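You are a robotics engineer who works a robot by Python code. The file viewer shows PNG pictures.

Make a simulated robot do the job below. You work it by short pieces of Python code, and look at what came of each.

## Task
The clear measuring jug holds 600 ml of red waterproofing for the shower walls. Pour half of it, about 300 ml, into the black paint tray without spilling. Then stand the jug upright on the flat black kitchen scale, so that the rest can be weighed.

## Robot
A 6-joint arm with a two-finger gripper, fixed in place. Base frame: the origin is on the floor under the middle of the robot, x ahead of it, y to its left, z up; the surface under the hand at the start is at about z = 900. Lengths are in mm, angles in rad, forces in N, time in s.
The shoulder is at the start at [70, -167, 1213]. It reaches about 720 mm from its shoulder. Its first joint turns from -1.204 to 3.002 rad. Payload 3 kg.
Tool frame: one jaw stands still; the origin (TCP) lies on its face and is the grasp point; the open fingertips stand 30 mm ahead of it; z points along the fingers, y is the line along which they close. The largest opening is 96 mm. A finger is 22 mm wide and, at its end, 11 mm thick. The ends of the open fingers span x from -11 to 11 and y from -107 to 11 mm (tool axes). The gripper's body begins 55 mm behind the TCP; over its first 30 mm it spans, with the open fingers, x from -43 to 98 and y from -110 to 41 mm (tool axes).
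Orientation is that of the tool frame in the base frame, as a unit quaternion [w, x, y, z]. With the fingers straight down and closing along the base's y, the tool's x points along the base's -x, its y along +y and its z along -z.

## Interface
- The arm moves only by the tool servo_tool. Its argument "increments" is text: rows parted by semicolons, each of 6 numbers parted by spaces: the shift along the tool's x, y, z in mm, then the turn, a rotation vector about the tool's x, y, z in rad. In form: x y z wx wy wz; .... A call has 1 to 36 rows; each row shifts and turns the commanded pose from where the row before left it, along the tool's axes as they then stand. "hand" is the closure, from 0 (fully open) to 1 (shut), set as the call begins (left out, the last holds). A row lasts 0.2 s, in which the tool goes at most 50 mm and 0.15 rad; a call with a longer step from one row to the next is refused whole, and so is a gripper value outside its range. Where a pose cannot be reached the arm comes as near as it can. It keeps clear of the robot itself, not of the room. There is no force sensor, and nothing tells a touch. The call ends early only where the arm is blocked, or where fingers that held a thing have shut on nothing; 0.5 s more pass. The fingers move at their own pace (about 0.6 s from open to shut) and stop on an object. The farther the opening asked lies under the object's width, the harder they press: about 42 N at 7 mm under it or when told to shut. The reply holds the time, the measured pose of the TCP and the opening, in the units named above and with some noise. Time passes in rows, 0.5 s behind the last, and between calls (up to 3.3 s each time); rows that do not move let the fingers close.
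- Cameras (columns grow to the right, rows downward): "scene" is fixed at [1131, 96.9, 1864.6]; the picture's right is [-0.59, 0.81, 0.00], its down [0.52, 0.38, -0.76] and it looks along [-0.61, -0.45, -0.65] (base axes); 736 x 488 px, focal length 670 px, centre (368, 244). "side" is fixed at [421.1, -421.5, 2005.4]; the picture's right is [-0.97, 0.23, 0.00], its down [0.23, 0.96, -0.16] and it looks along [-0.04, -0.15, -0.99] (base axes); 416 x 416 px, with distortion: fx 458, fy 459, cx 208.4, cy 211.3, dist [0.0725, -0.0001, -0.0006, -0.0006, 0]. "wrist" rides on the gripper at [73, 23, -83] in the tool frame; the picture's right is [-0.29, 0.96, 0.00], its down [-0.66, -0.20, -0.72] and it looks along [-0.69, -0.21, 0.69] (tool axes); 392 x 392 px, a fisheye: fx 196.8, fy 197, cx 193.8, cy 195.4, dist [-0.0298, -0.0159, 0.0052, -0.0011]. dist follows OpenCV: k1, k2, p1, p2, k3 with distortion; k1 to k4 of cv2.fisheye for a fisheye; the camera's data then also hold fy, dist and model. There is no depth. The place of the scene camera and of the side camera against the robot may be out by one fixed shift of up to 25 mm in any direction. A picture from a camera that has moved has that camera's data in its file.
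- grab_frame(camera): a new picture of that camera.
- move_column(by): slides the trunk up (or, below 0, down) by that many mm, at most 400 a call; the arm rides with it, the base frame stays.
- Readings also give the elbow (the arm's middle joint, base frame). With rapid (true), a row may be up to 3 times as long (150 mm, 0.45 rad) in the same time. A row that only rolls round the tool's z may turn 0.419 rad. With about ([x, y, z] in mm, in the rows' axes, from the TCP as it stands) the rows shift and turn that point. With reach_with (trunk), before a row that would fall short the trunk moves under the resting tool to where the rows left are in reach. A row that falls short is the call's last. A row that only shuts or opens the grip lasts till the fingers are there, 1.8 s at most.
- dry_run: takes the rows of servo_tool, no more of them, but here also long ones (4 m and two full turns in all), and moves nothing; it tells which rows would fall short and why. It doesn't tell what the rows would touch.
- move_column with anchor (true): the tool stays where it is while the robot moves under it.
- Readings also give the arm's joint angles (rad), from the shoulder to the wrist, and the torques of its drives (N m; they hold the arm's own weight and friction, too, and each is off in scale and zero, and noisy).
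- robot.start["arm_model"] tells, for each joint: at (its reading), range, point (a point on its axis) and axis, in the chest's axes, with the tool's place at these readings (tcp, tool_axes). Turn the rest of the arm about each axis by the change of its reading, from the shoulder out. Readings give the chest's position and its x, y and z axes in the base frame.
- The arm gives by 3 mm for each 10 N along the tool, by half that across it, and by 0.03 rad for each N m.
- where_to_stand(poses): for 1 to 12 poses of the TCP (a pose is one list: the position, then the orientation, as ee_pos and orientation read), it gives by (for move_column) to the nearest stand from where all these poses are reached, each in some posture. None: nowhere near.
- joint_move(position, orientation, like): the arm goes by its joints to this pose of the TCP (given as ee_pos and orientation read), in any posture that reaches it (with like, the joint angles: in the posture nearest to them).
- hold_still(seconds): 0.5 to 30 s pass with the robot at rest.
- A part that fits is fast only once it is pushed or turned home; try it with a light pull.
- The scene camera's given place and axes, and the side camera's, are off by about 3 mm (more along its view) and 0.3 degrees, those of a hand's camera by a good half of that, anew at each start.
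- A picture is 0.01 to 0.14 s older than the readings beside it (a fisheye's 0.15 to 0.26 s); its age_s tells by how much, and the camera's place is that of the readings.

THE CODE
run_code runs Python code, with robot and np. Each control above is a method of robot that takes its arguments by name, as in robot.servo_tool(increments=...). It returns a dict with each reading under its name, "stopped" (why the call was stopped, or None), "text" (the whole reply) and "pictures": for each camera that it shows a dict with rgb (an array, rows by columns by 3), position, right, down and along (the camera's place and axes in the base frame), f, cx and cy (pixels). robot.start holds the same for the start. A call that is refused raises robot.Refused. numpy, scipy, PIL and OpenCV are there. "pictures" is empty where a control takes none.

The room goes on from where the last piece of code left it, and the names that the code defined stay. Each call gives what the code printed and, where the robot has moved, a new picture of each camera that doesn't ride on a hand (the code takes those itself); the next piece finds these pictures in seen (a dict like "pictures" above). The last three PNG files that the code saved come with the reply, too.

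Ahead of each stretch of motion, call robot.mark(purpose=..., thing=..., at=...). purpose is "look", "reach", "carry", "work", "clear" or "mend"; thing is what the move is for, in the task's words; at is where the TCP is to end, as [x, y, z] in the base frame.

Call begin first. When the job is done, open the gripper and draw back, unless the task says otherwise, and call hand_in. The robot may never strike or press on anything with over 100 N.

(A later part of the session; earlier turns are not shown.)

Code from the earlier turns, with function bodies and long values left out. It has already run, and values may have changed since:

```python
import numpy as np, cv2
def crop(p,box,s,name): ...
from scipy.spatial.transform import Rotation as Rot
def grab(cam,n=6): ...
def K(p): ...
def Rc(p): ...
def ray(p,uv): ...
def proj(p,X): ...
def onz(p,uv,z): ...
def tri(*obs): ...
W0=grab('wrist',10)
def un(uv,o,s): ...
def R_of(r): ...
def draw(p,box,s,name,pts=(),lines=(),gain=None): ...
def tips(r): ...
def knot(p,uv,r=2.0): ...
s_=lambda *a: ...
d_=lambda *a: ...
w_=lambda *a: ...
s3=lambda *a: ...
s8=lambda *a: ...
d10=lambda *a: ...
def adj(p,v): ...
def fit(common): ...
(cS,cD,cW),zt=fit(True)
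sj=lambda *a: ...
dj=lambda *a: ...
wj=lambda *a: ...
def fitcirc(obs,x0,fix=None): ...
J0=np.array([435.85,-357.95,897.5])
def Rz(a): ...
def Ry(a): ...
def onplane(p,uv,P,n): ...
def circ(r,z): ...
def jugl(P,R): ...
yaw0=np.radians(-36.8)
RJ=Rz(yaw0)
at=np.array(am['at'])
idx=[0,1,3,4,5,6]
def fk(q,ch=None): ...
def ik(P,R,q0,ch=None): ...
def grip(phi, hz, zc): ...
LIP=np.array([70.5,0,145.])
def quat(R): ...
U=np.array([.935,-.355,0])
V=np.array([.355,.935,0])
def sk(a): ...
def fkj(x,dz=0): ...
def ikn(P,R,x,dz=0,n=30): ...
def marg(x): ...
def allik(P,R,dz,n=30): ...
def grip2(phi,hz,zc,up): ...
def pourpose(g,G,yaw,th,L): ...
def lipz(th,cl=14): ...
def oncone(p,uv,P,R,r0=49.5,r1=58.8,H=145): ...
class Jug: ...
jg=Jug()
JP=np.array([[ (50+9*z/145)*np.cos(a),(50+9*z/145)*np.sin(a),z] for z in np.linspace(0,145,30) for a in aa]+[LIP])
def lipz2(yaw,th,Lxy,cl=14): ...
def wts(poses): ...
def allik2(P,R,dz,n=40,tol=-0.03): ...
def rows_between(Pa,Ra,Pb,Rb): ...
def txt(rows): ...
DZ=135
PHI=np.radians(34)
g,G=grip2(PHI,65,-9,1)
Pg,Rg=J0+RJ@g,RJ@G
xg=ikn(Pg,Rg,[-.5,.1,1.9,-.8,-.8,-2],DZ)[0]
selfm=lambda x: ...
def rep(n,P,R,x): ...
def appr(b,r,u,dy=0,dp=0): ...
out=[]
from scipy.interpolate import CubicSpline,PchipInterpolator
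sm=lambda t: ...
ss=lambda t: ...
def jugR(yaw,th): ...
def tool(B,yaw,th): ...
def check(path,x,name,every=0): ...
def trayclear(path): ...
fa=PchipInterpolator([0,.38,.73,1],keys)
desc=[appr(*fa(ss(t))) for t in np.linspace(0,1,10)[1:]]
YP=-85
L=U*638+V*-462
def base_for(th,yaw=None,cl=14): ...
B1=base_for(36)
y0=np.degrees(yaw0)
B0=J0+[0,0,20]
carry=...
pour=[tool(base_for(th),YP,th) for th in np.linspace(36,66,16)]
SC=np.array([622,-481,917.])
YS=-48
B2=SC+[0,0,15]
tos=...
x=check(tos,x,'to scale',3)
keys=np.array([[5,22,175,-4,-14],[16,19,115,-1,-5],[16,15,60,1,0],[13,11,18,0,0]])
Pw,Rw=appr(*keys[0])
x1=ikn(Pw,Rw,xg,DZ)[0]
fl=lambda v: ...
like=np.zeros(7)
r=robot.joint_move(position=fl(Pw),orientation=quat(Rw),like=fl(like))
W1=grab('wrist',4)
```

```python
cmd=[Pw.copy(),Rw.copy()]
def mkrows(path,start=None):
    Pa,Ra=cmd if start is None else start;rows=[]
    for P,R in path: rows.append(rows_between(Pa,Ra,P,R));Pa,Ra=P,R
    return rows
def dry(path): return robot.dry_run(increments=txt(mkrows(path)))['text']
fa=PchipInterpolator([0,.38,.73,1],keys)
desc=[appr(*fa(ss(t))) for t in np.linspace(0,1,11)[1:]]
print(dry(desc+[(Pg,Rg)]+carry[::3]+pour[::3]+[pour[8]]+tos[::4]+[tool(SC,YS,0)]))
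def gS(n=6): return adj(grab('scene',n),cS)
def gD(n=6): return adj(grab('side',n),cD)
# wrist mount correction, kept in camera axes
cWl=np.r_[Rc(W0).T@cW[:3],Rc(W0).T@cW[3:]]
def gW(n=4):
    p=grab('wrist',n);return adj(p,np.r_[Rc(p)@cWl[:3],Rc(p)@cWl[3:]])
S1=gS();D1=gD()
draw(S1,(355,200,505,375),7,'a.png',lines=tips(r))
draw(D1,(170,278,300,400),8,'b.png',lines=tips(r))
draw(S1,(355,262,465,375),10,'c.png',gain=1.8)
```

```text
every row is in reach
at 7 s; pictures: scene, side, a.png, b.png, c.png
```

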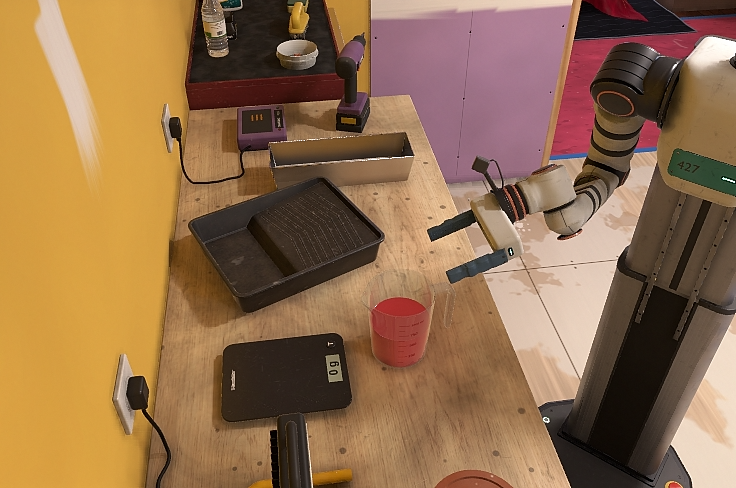

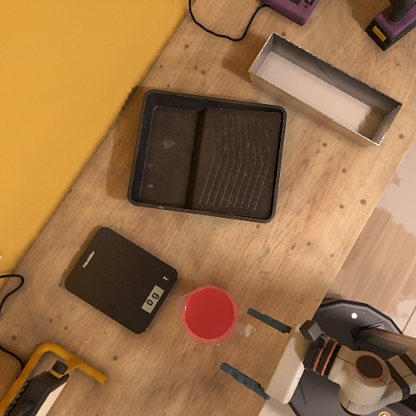

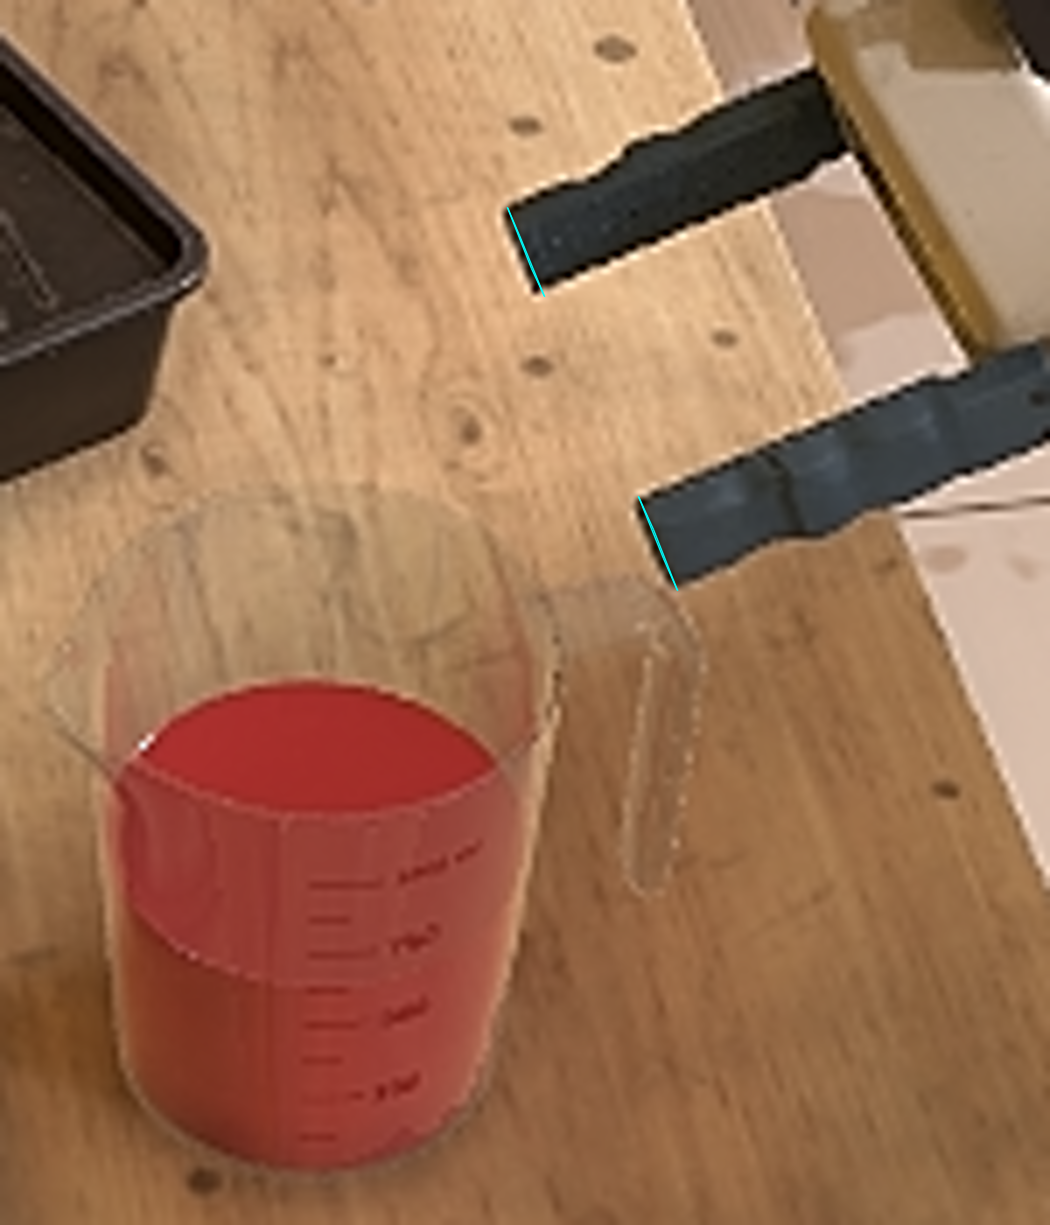

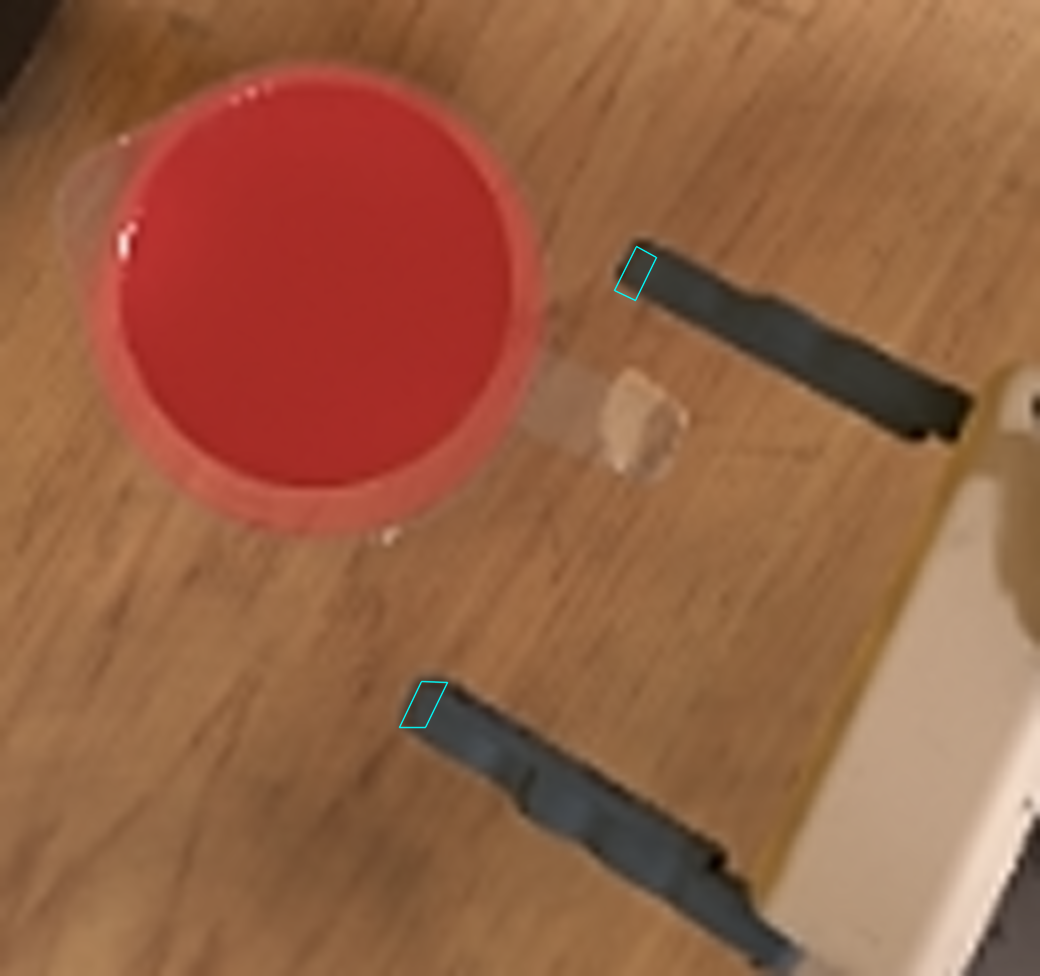

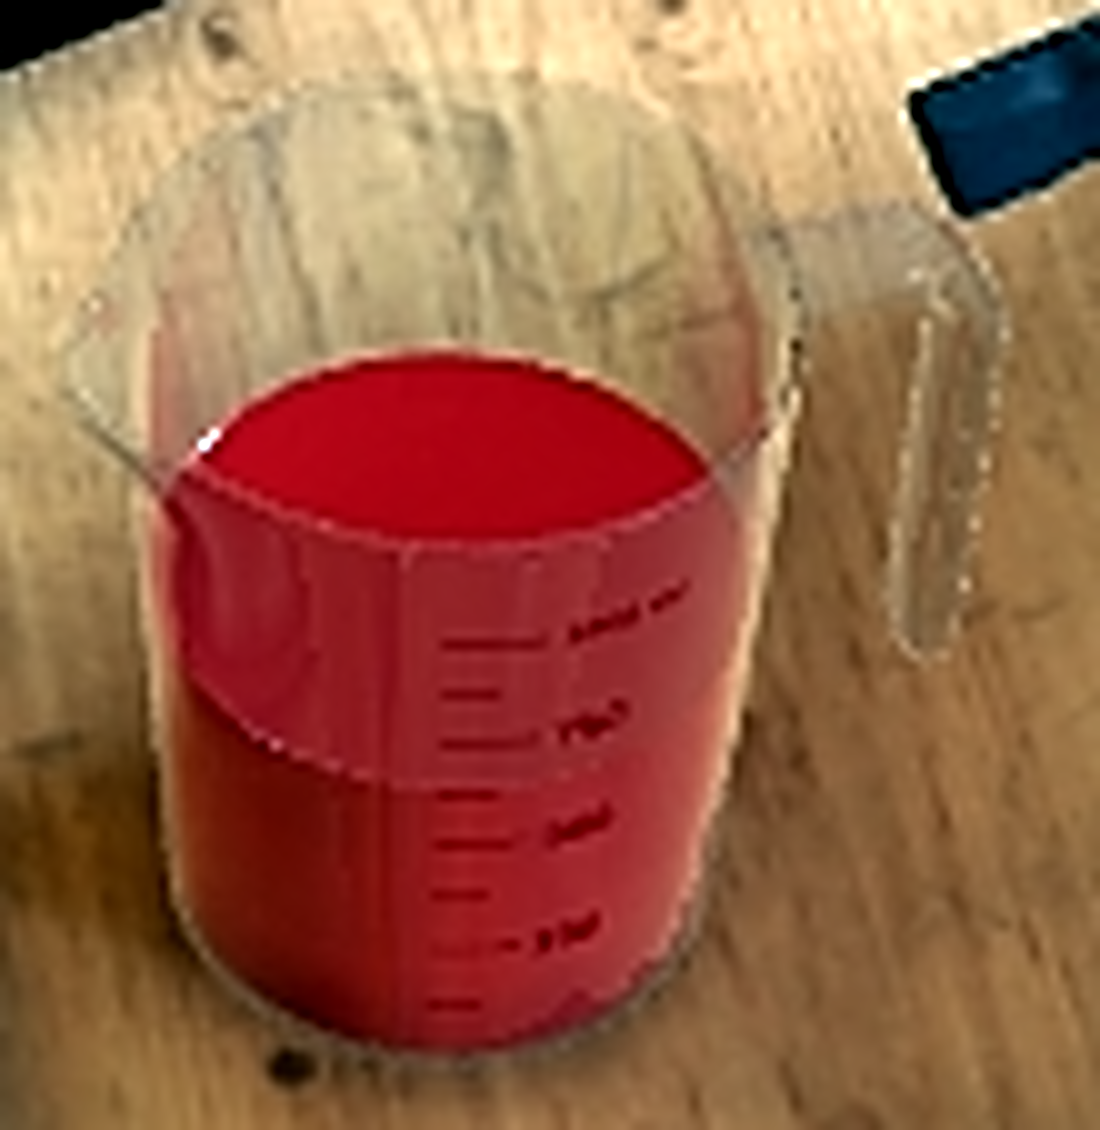

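```python
def go(path,hand=None):
    global r
    kw={} if hand is None else {'hand':hand}
    r=robot.servo_tool(increments=txt(mkrows(path)),**kw)
    cmd[0],cmd[1]=path[-1][0].copy(),path[-1][1].copy()
    print(r['text']);print('stopped',r['stopped'],'dP',np.array(r['ee_pos'])-cmd[0],'dR deg',np.degrees(Rot.from_matrix(R_of(r)@cmd[1].T).as_rotvec()))
robot.mark(purpose='reach',thing='clear measuring jug (its handle)',at=fl(Pg))
go(desc,hand=0.45)
W2=gW(6);S2=gS();D2=gD()
draw(W2,(60,0,320,300),4,'a.png',lines=jugl(J0,RJ))
draw(W2,(60,0,320,300),4,'b.png',gain=1.6)
draw(S2,(355,230,525,375),7,'c.png',lines=tips(r))
```

```text
t: 8.8
ee_pos: [343.4, -315.0, 975.0]
orientation: [0.147, 0.838, -0.277, 0.446]
grip_width: 53.3
joint angles: [-0.552, 0.086, 0.0, 1.953, -0.794, -0.745, -2.011]
joint torques: [1.02, 2.31, -0.05, 6.79, -0.85, 0.6, 0.12]
elbow: [-43.9, -189.1, 1107.1]
joints allow a turn about the tool's z of: [4.887, -0.873]
trunk travel left (down, up): [-925.0, 15.0]
chest position: [0.4, -3.1, 1348.7]
chest axes: [[1.0, 0.0, 0.0004], [0.0, 1.0, 0.0017], [-0.0004, -0.0017, 1.0]]
stopped None dP [-0.968  0.738 -0.467] dR deg [ 0.014 -0.05   0.239]
at 9 s; pictures: scene, side, a.png, b.png, c.png
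```

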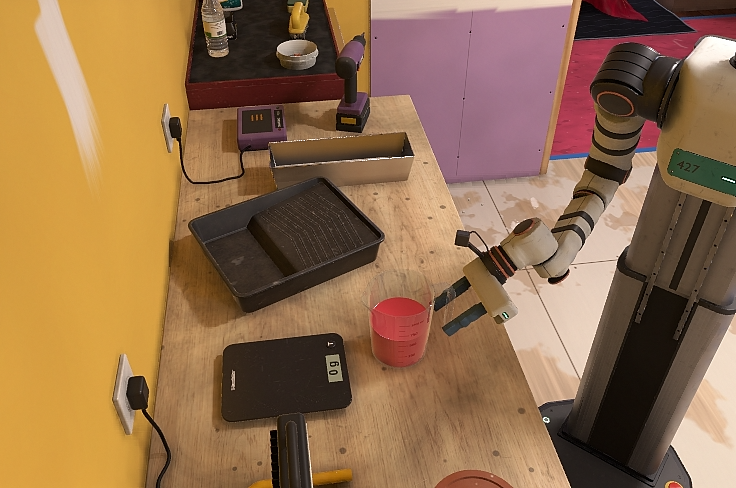

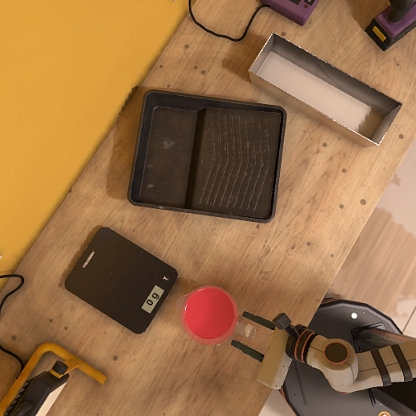

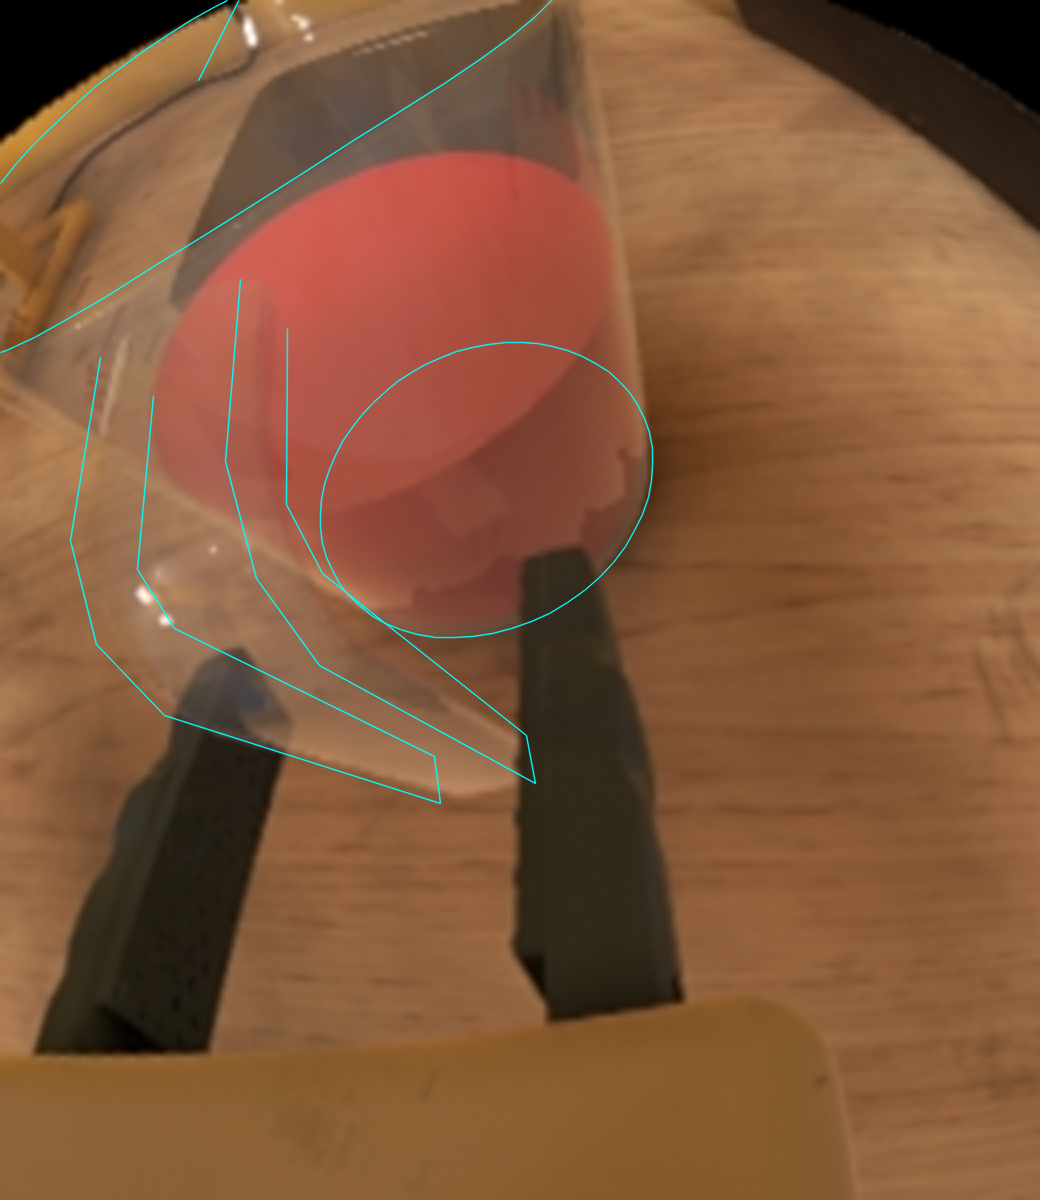

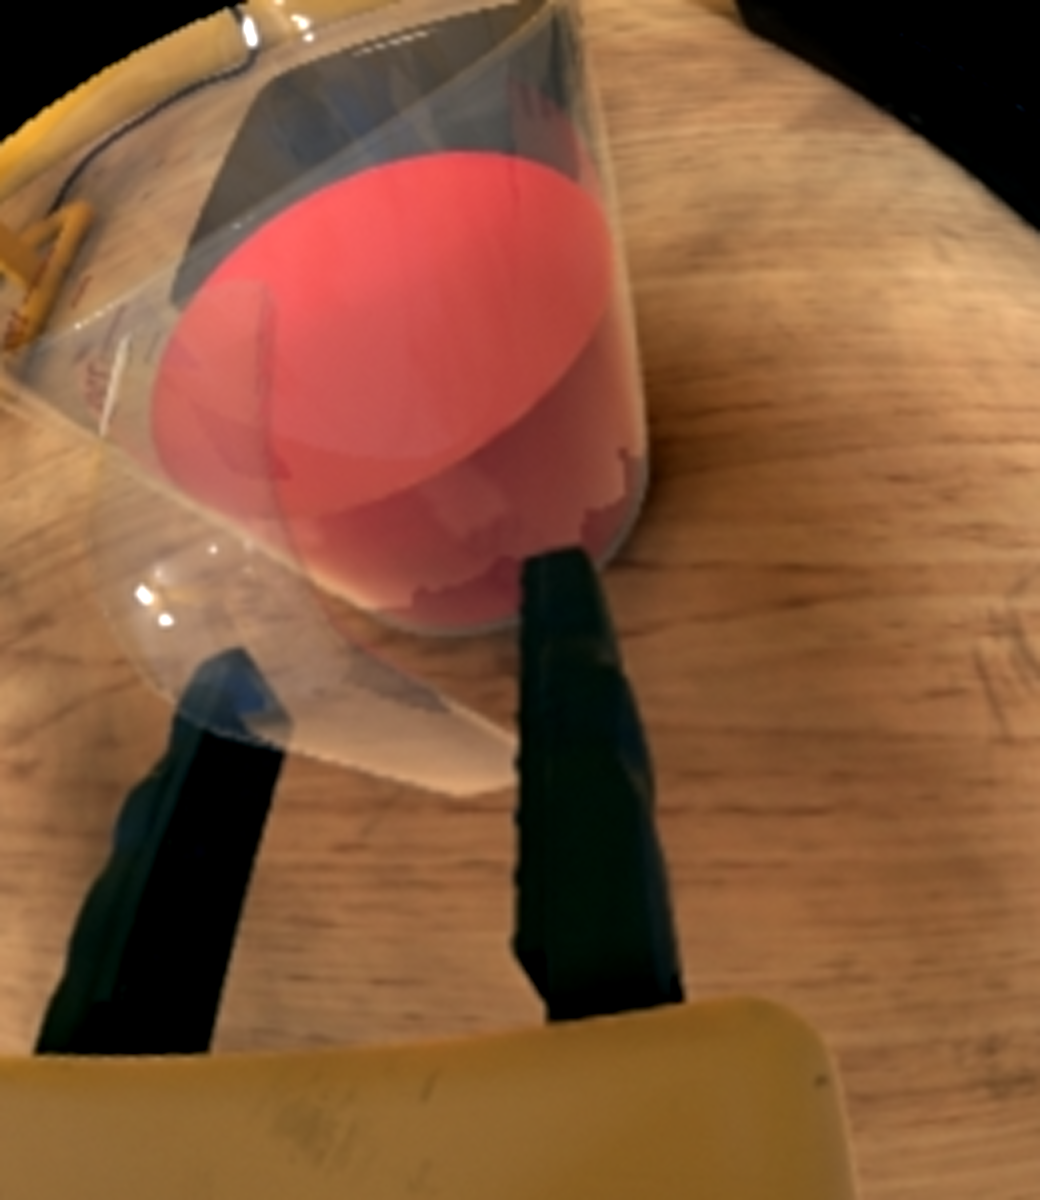

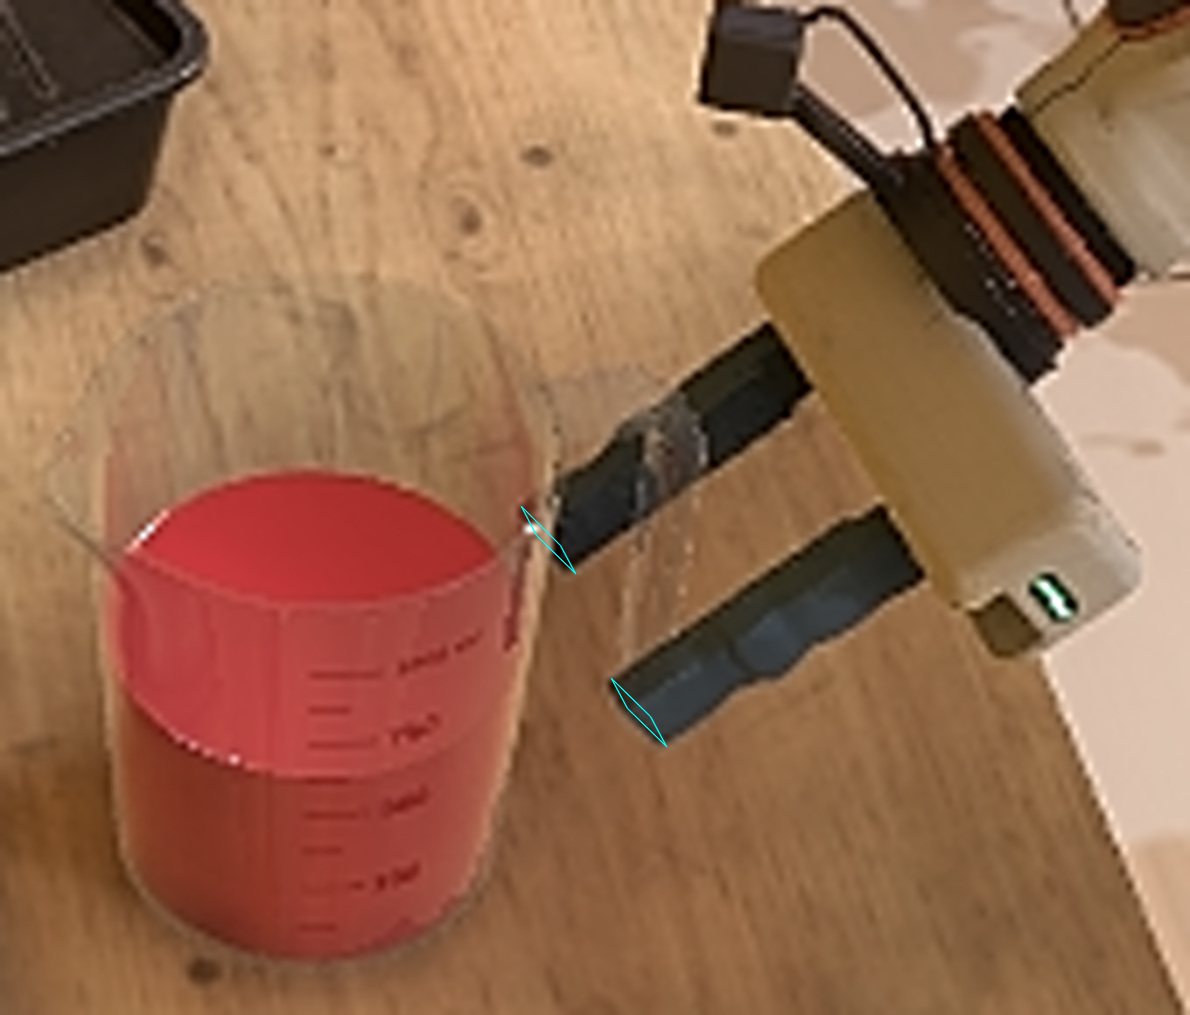

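```python
g,G=grip2(PHI,66,-11,1);Pg,Rg=J0+RJ@g,RJ@G
cmd[0],cmd[1]=np.array(r['ee_pos']),R_of(r)
Pa=cmd[0].copy();Pb=Pg+RJ@[0,-0.5,0]
robot.mark(purpose='reach',thing='clear measuring jug (its handle)',at=fl(Pb))
go([(Pa+(Pb-Pa)*ss(t),Rg) for t in np.linspace(0,1,6)[1:]],hand=0.6)
go([(Pb,Rg)],hand=1.0)
W3=gW(6);S3=gS();D3=gD();r3=r
draw(W3,(60,0,320,300),4,'a.png',lines=jugl(J0,RJ))
draw(D3,(170,278,300,400),8,'b.png',lines=jugl(J0,RJ))
draw(S3,(355,230,525,375),7,'c.png',lines=jugl(J0,RJ))
```

```text
t: 10.2
ee_pos: [362.8, -316.7, 958.3]
orientation: [0.149, 0.836, -0.282, 0.446]
grip_width: 38.1
joint angles: [-0.463, 0.079, 0.0, 1.827, -0.824, -0.721, -1.972]
joint torques: [2.35, 2.28, 0.03, 6.63, -0.81, 0.61, 0.12]
elbow: [-22.4, -187.1, 1097.1]
joints allow a turn about the tool's z of: [4.887, -1.047]
trunk travel left (down, up): [-925.0, 15.0]
chest position: [0.1, -2.7, 1348.7]
chest axes: [[1.0, 0.0, 0.0006], [0.0, 1.0, 0.0013], [-0.0006, -0.0013, 1.0]]
stopped None dP [ 0.406 -0.589  0.951] dR deg [ 0.043 -0.173 -0.407]
t: 11.0
ee_pos: [363.0, -316.6, 958.3]
orientation: [0.149, 0.836, -0.282, 0.446]
grip_width: 21.9
joint angles: [-0.464, 0.082, 0.0, 1.829, -0.822, -0.717, -1.97]
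joint torques: [3.05, 2.46, 0.06, 6.36, -0.94, 0.28, 0.11]
elbow: [-22.7, -188.9, 1099.7]
joints allow a turn about the tool's z of: [4.887, -1.047]
trunk travel left (down, up): [-925.0, 15.0]
chest position: [0.3, -2.5, 1348.7]
chest axes: [[1.0, 0.0001, 0.0005], [-0.0001, 1.0, 0.0012], [-0.0005, -0.0012, 1.0]]
stopped None dP [ 0.606 -0.489  0.951] dR deg [ 0.043 -0.173 -0.407]
at 11 s; pictures: scene, side, a.png, b.png, c.png
```

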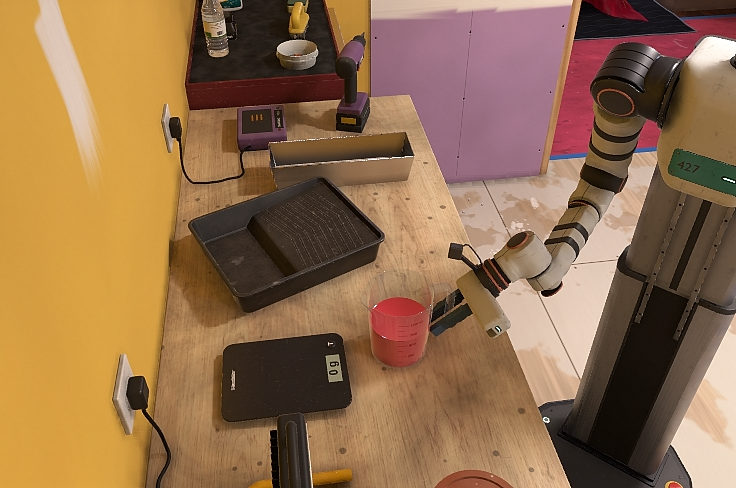

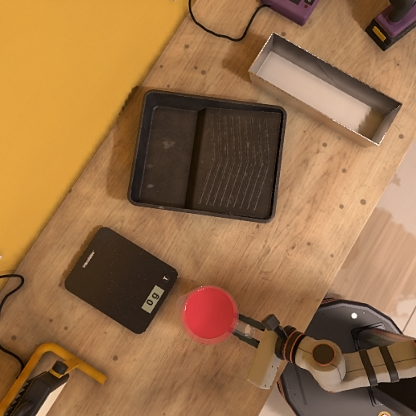

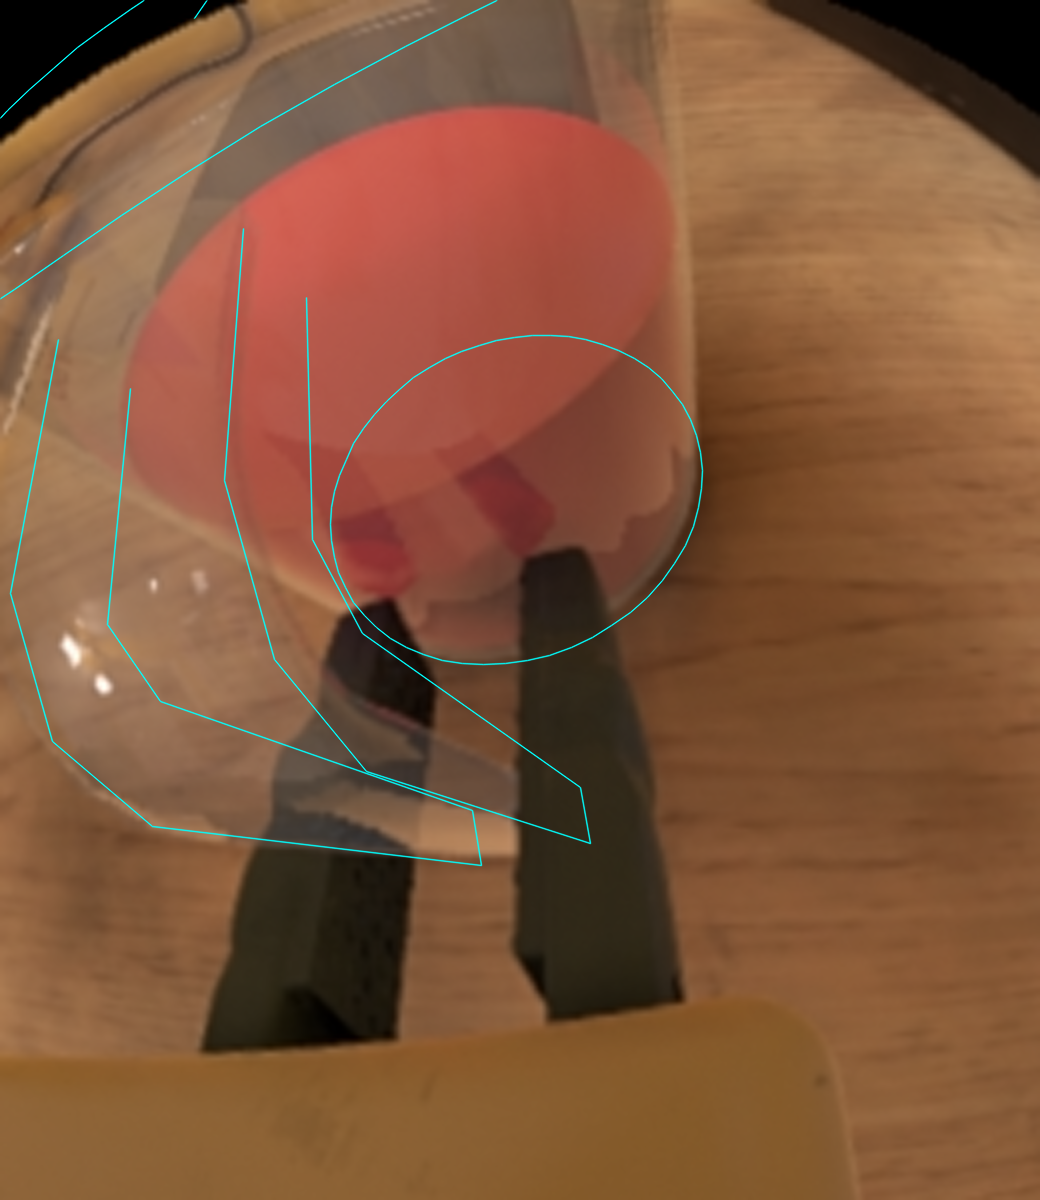

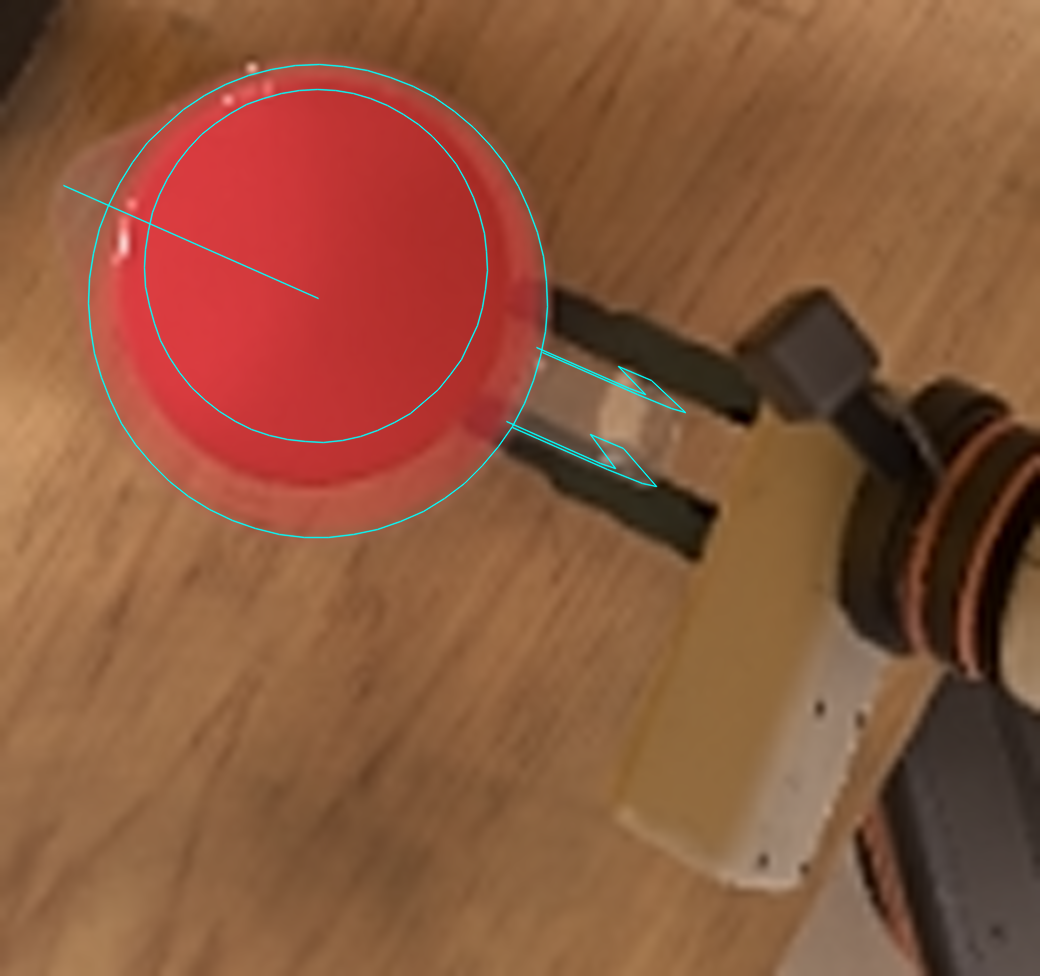

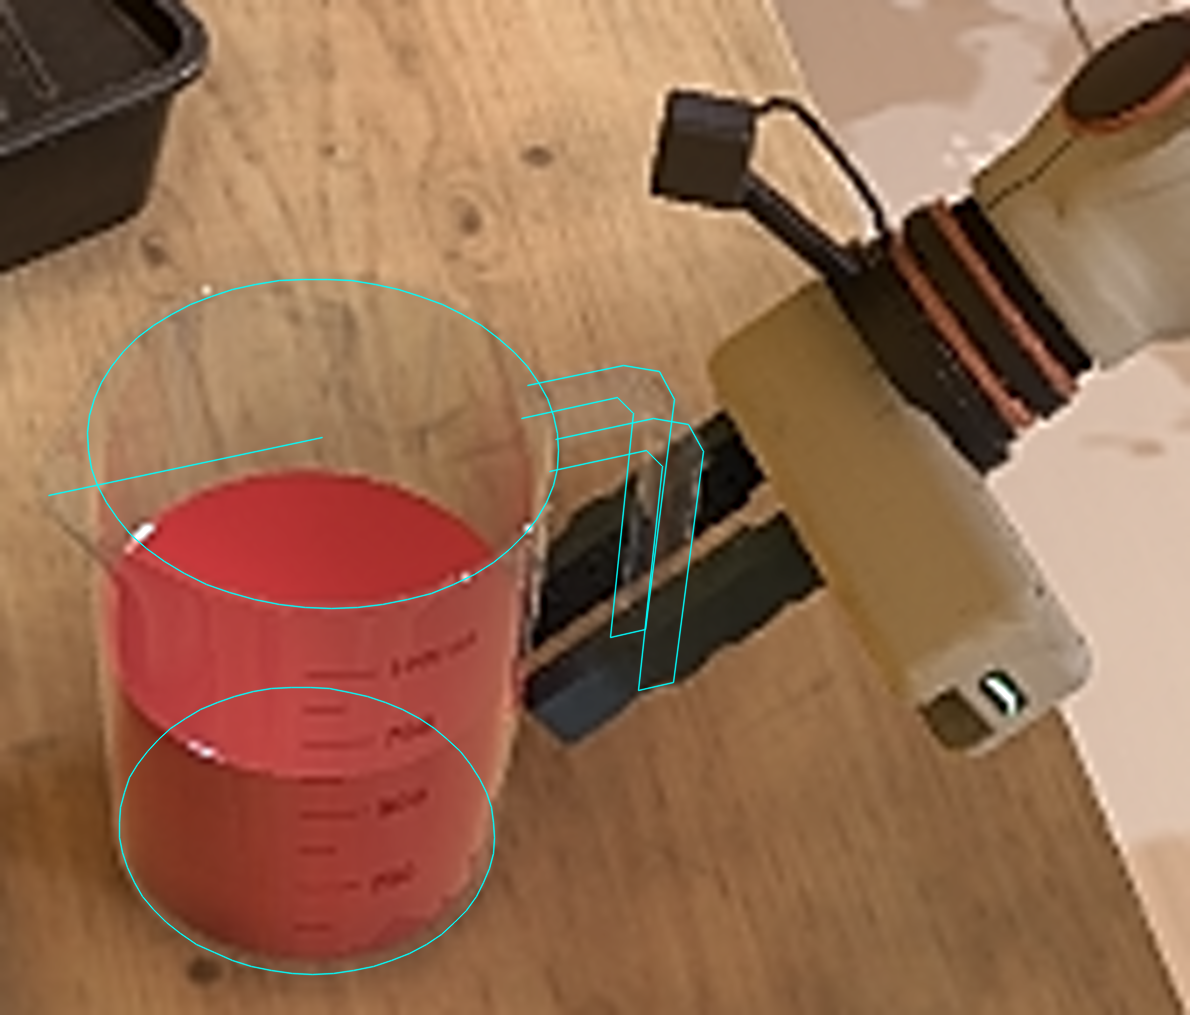

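```python
RJ3=Rz(np.radians(-37.6));J3=J0+RJ@[1,0,0]
g=RJ3.T@(np.array(r3['ee_pos'])-J3);G=RJ3.T@R_of(r3);print(g)
Pa,Ra=cmd[0].copy(),cmd[1].copy();dv=np.array([2,-5,28.])
robot.mark(purpose='carry',thing='clear measuring jug, to the black paint tray',at=fl(tool(base_for(36),YP,36)[0]))
go([(Pa+dv*[ss(t)**2,ss(t)**2,ss(t)],Ra) for t in np.linspace(0,1,7)[1:]])
def jugpose(r): Rj=R_of(r)@G.T;return np.array(r['ee_pos'])-Rj@g,Rj
W4=gW(6);S4=gS();D4=gD();r4=r
Bj,Rj=jugpose(r);print(Bj,np.degrees(Rot.from_matrix(Rj).as_euler('ZYX')))
draw(W4,(60,0,320,300),4,'a.png',lines=jugl(Bj,Rj))
draw(D4,(170,278,300,400),8,'b.png',lines=jugl(Bj,Rj))
draw(S4,(345,220,515,365),7,'c.png',lines=jugl(Bj,Rj))
```

```text
[-83.948 -11.702  60.8  ]
t: 12.9
ee_pos: [366.8, -321.4, 984.8]
orientation: [0.148, 0.841, -0.28, 0.439]
grip_width: 21.9
joint angles: [-0.463, 0.093, 0.0, 1.957, -0.707, -0.824, -2.112]
joint torques: [6.79, 4.24, 0.13, 11.07, -2.65, 1.78, 0.19]
elbow: [-22.1, -192.1, 1102.5]
joints allow a turn about the tool's z of: [5.061, -0.873]
trunk travel left (down, up): [-925.0, 15.0]
chest position: [1.2, -2.9, 1349.2]
chest axes: [[1.0, 0.0, -0.0007], [0.0, 1.0, 0.0025], [0.0007, -0.0025, 1.0]]
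stopped None dP [ 2.406 -0.289 -0.549] dR deg [ 0.345  0.756 -0.123]
[ 439.661 -362.657  922.592] [-37.318   0.922  -0.322]
at 13 s; pictures: scene, side, a.png, b.png, c.png
```

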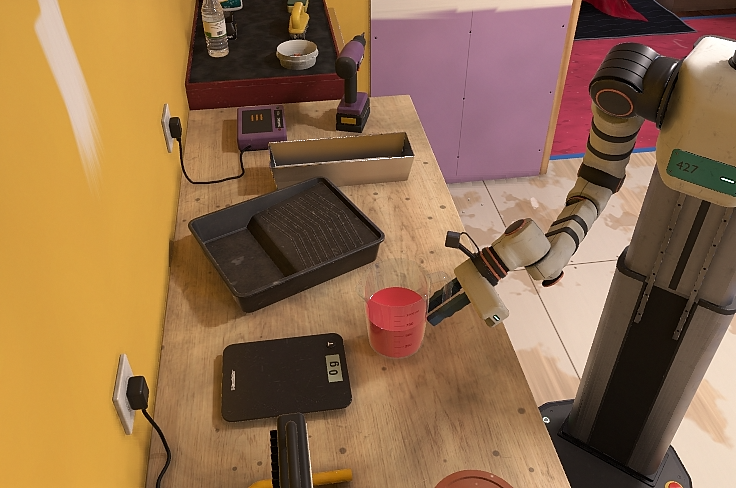

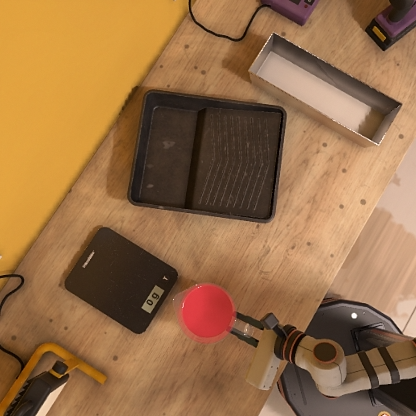

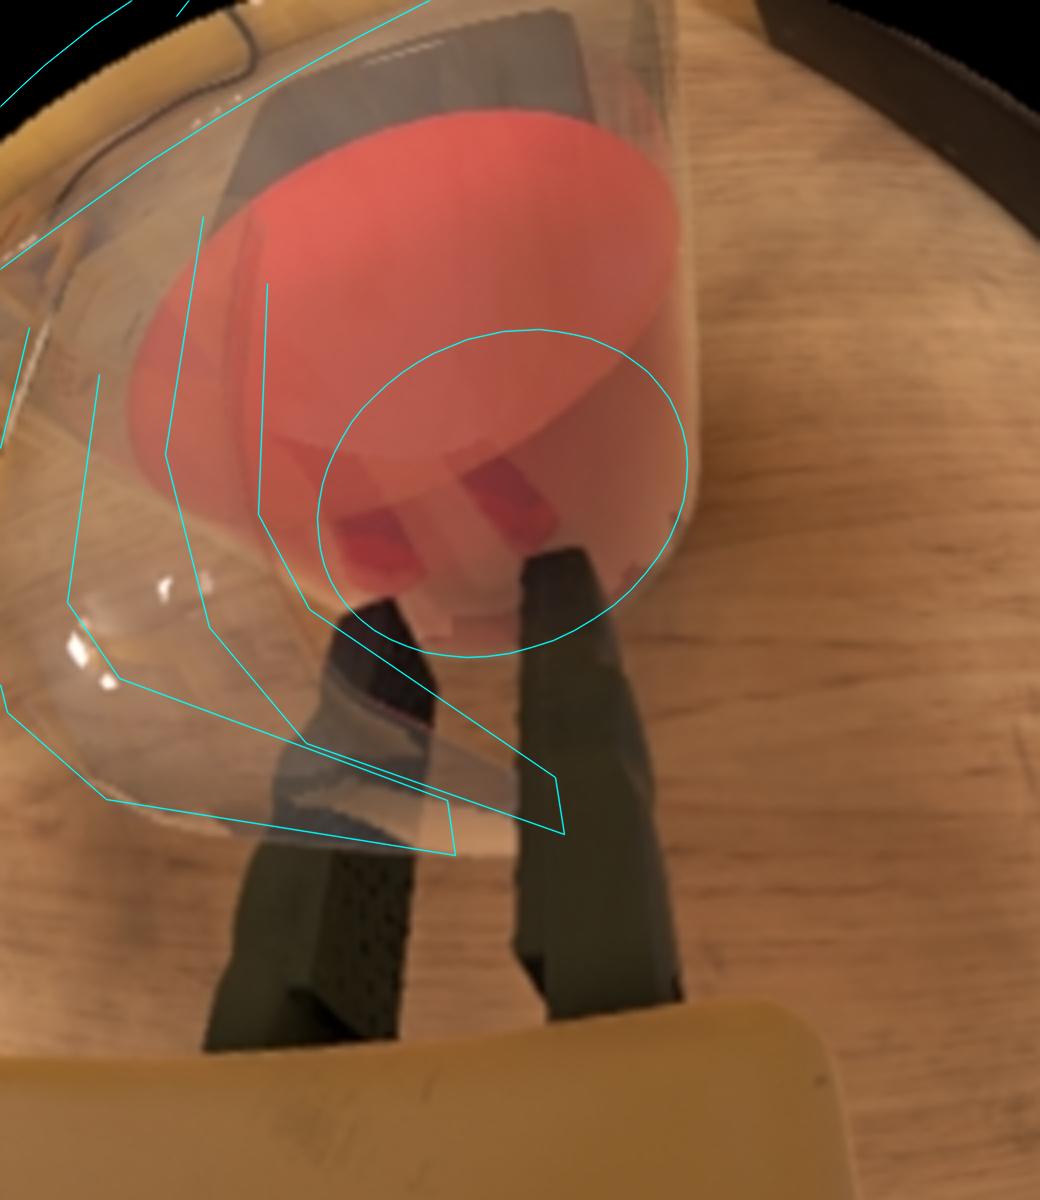

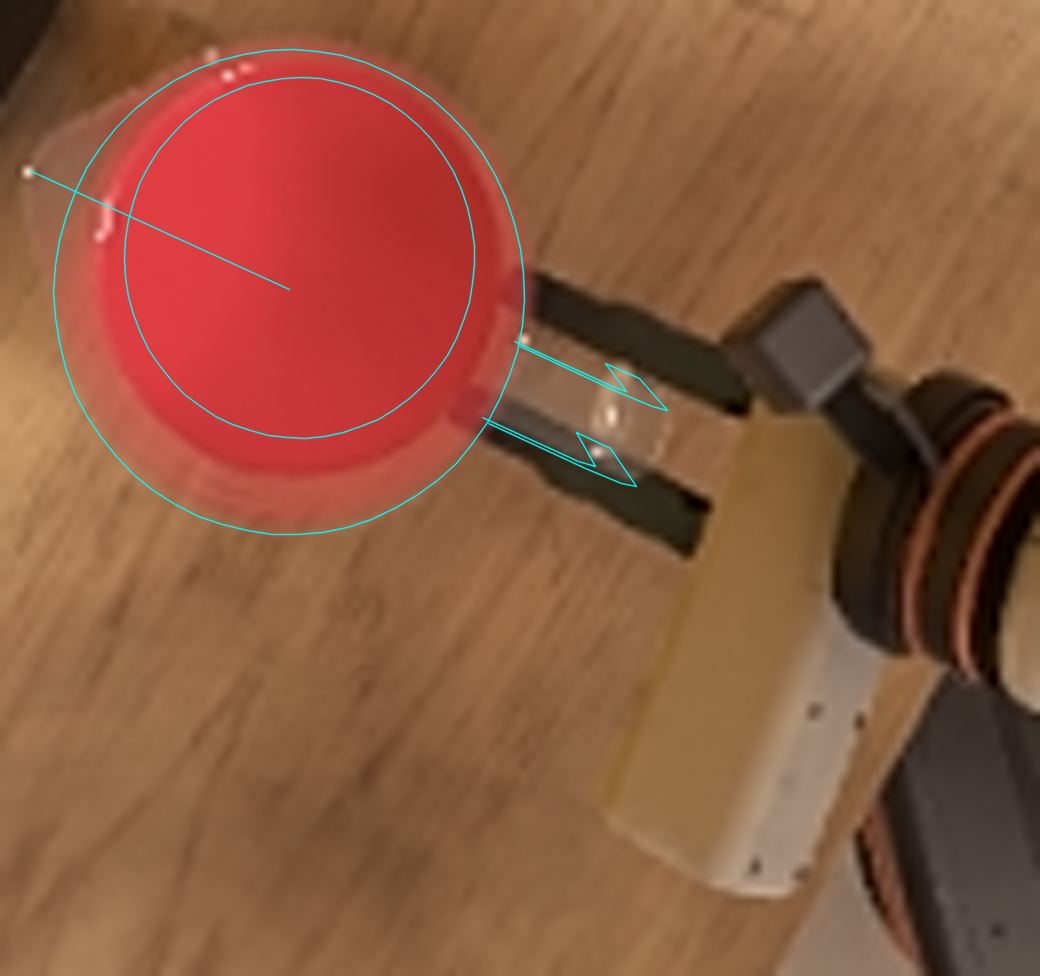

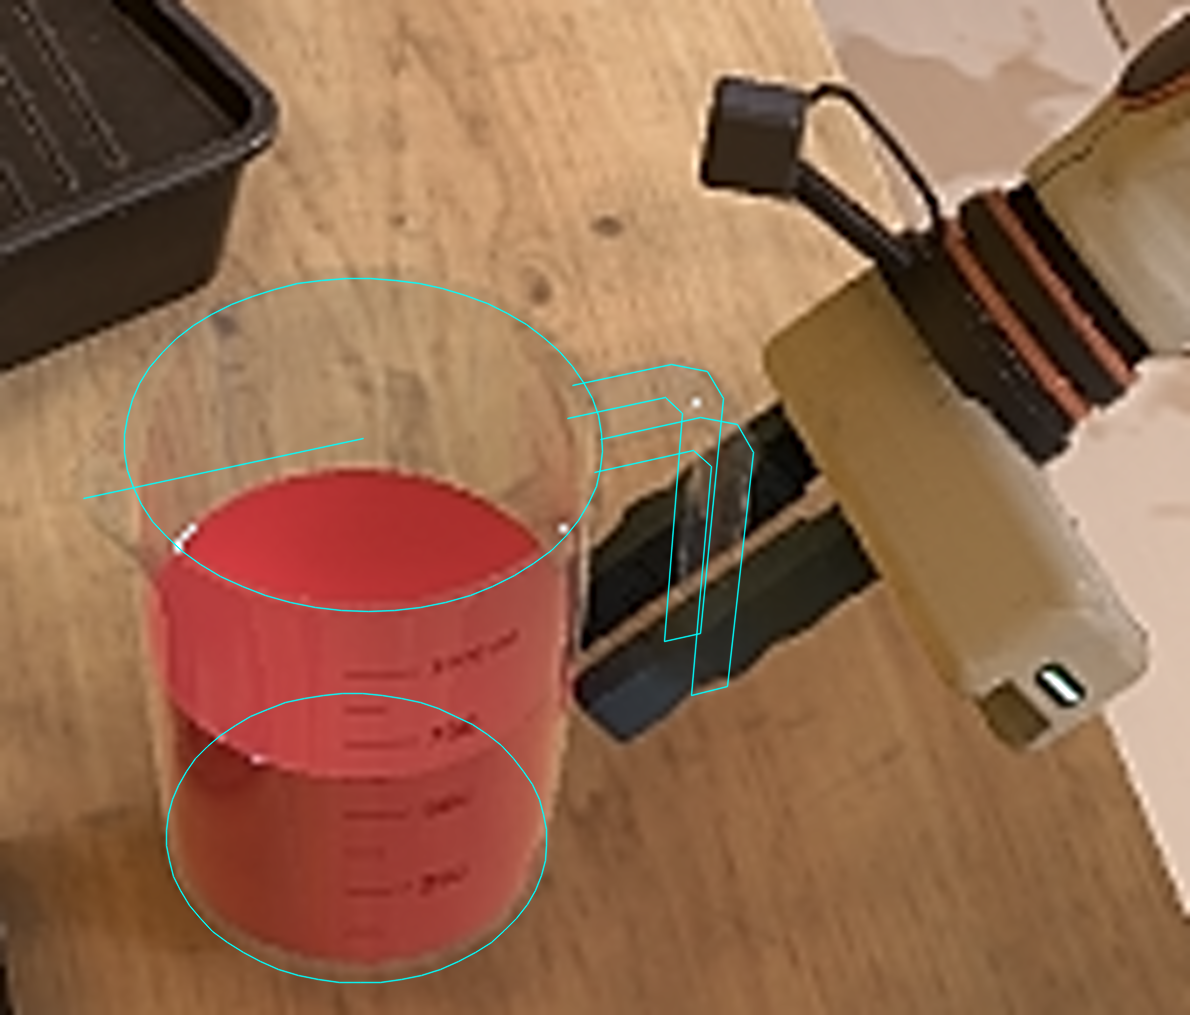

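```python
g=g+[0,1,0]
Rj=cmd[1]@G.T;B0=cmd[0]-Rj@g;y0,th0,ro0=np.degrees(Rot.from_matrix(Rj).as_euler('ZYX'));print(y0,th0,ro0)
L=U*641+V*-464;CL=16
TH1=37;B1=base_for(TH1,cl=CL)
carry=[tool(np.r_[(B0+(B1-B0)*ss(t))[:2],B0[2]+(B1-B0)[2]*ss(t*1.5)],y0+(YP-y0)*ss(t),TH1*ss((t-.2)/.8)) for t in np.linspace(0,1,21)[1:]]
print(trayclear(carry));pour=[tool(base_for(th,cl=CL),YP,th) for th in np.linspace(40,65,11)]
d=dry(carry+pour);print(d);assert d.startswith('every')
robot.mark(purpose='carry',thing='clear measuring jug, to the black paint tray',at=fl(carry[-1][0]))
go(carry)
def surf(Bj,Rj,zl):
    # outline of the liquid's surface at height zl, in the base frame
    n=Rj[2];c=zl-Bj[2];a=np.linspace(0,2*np.pi,121);k=(jg.r1-jg.r0)/(jg.H-jg.zb);m=n[0]*np.cos(a)+n[1]*np.sin(a)
    z=(c-m*(jg.r0-k*jg.zb))/(n[2]+m*k);X=np.c_[jg.r(z)*np.cos(a),jg.r(z)*np.sin(a),z][z>=jg.zb]
    return Bj+X@Rj.T
def volat(Bj,Rj,zl): return jg.vol(np.degrees(np.arccos(Rj[2,2])),[0,0,(zl-Bj[2])/Rj[2,2]])
from scipy.optimize import brentq
def level(Bj,Rj,v): return brentq(lambda z:volat(Bj,Rj,z)-v,Bj[2]-60,Bj[2]+200)
def look(vs,sb=(255,130,425,300),db=(140,130,280,280)):
    global Wn,Sn,Dn,Bj,Rj
    Wn=gW(4);Sn=gS(4);Dn=gD(4);Bj,Rj=jugpose(r);lp=Bj+Rj@LIP
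    print('jug',Bj,np.degrees(Rot.from_matrix(Rj).as_euler('ZYX')),'lip',lp,lp@U,lp@V,[(v,round(level(Bj,Rj,v),1)) for v in vs])
    ls=jugl(Bj,Rj);ls=[ls[0],ls[-1]]+[surf(Bj,Rj,level(Bj,Rj,v)) for v in vs]
    draw(Wn,(40,0,340,260),4,'a.png',lines=ls);draw(Dn,db,7,'b.png',lines=ls,pts=[np.r_[lp[:2],902]]);draw(Sn,sb,7,'c.png',lines=ls,pts=[np.r_[lp[:2],902]])
look([608],sb=(215,130,385,300))
```

```text
-37.193192824048516 0.11163223784074273 -0.13926020928869212
[156. 153. 149. 142. 135. 126. 117. 107.  96.  86.  76.  67.  57.  47.
  39.  32.  26.  21.  18.  18.]
every row is in reach
t: 17.6
ee_pos: [411.4, -487.5, 1093.4]
orientation: [0.109, 0.727, -0.667, 0.123]
grip_width: 21.2
joint angles: [0.332, 0.799, 0.0, 1.607, 0.456, -1.88, -1.747]
joint torques: [12.19, 13.6, 0.0, 6.89, -2.56, 0.59, 0.12]
elbow: [156.1, -355.2, 1182.1]
joints allow a turn about the tool's z of: [4.712, -1.222]
trunk travel left (down, up): [-925.0, 15.0]
chest position: [2.8, -5.6, 1347.2]
chest axes: [[1.0, 0.0, -0.002], [0.0, 1.0, 0.004], [0.002, -0.004, 1.0]]
stopped None dP [ 2.613  1.47  -0.305] dR deg [ 0.198  0.045 -0.247]
jug [ 424.512 -516.62   994.211] [-85.268  37.201  -0.035] lip [ 436.465 -659.945 1067.081] 642.3749103881702 -462.10389325676033 [(608, 1057.0)]
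at 18 s; pictures: scene, side, a.png, b.png, c.png
```

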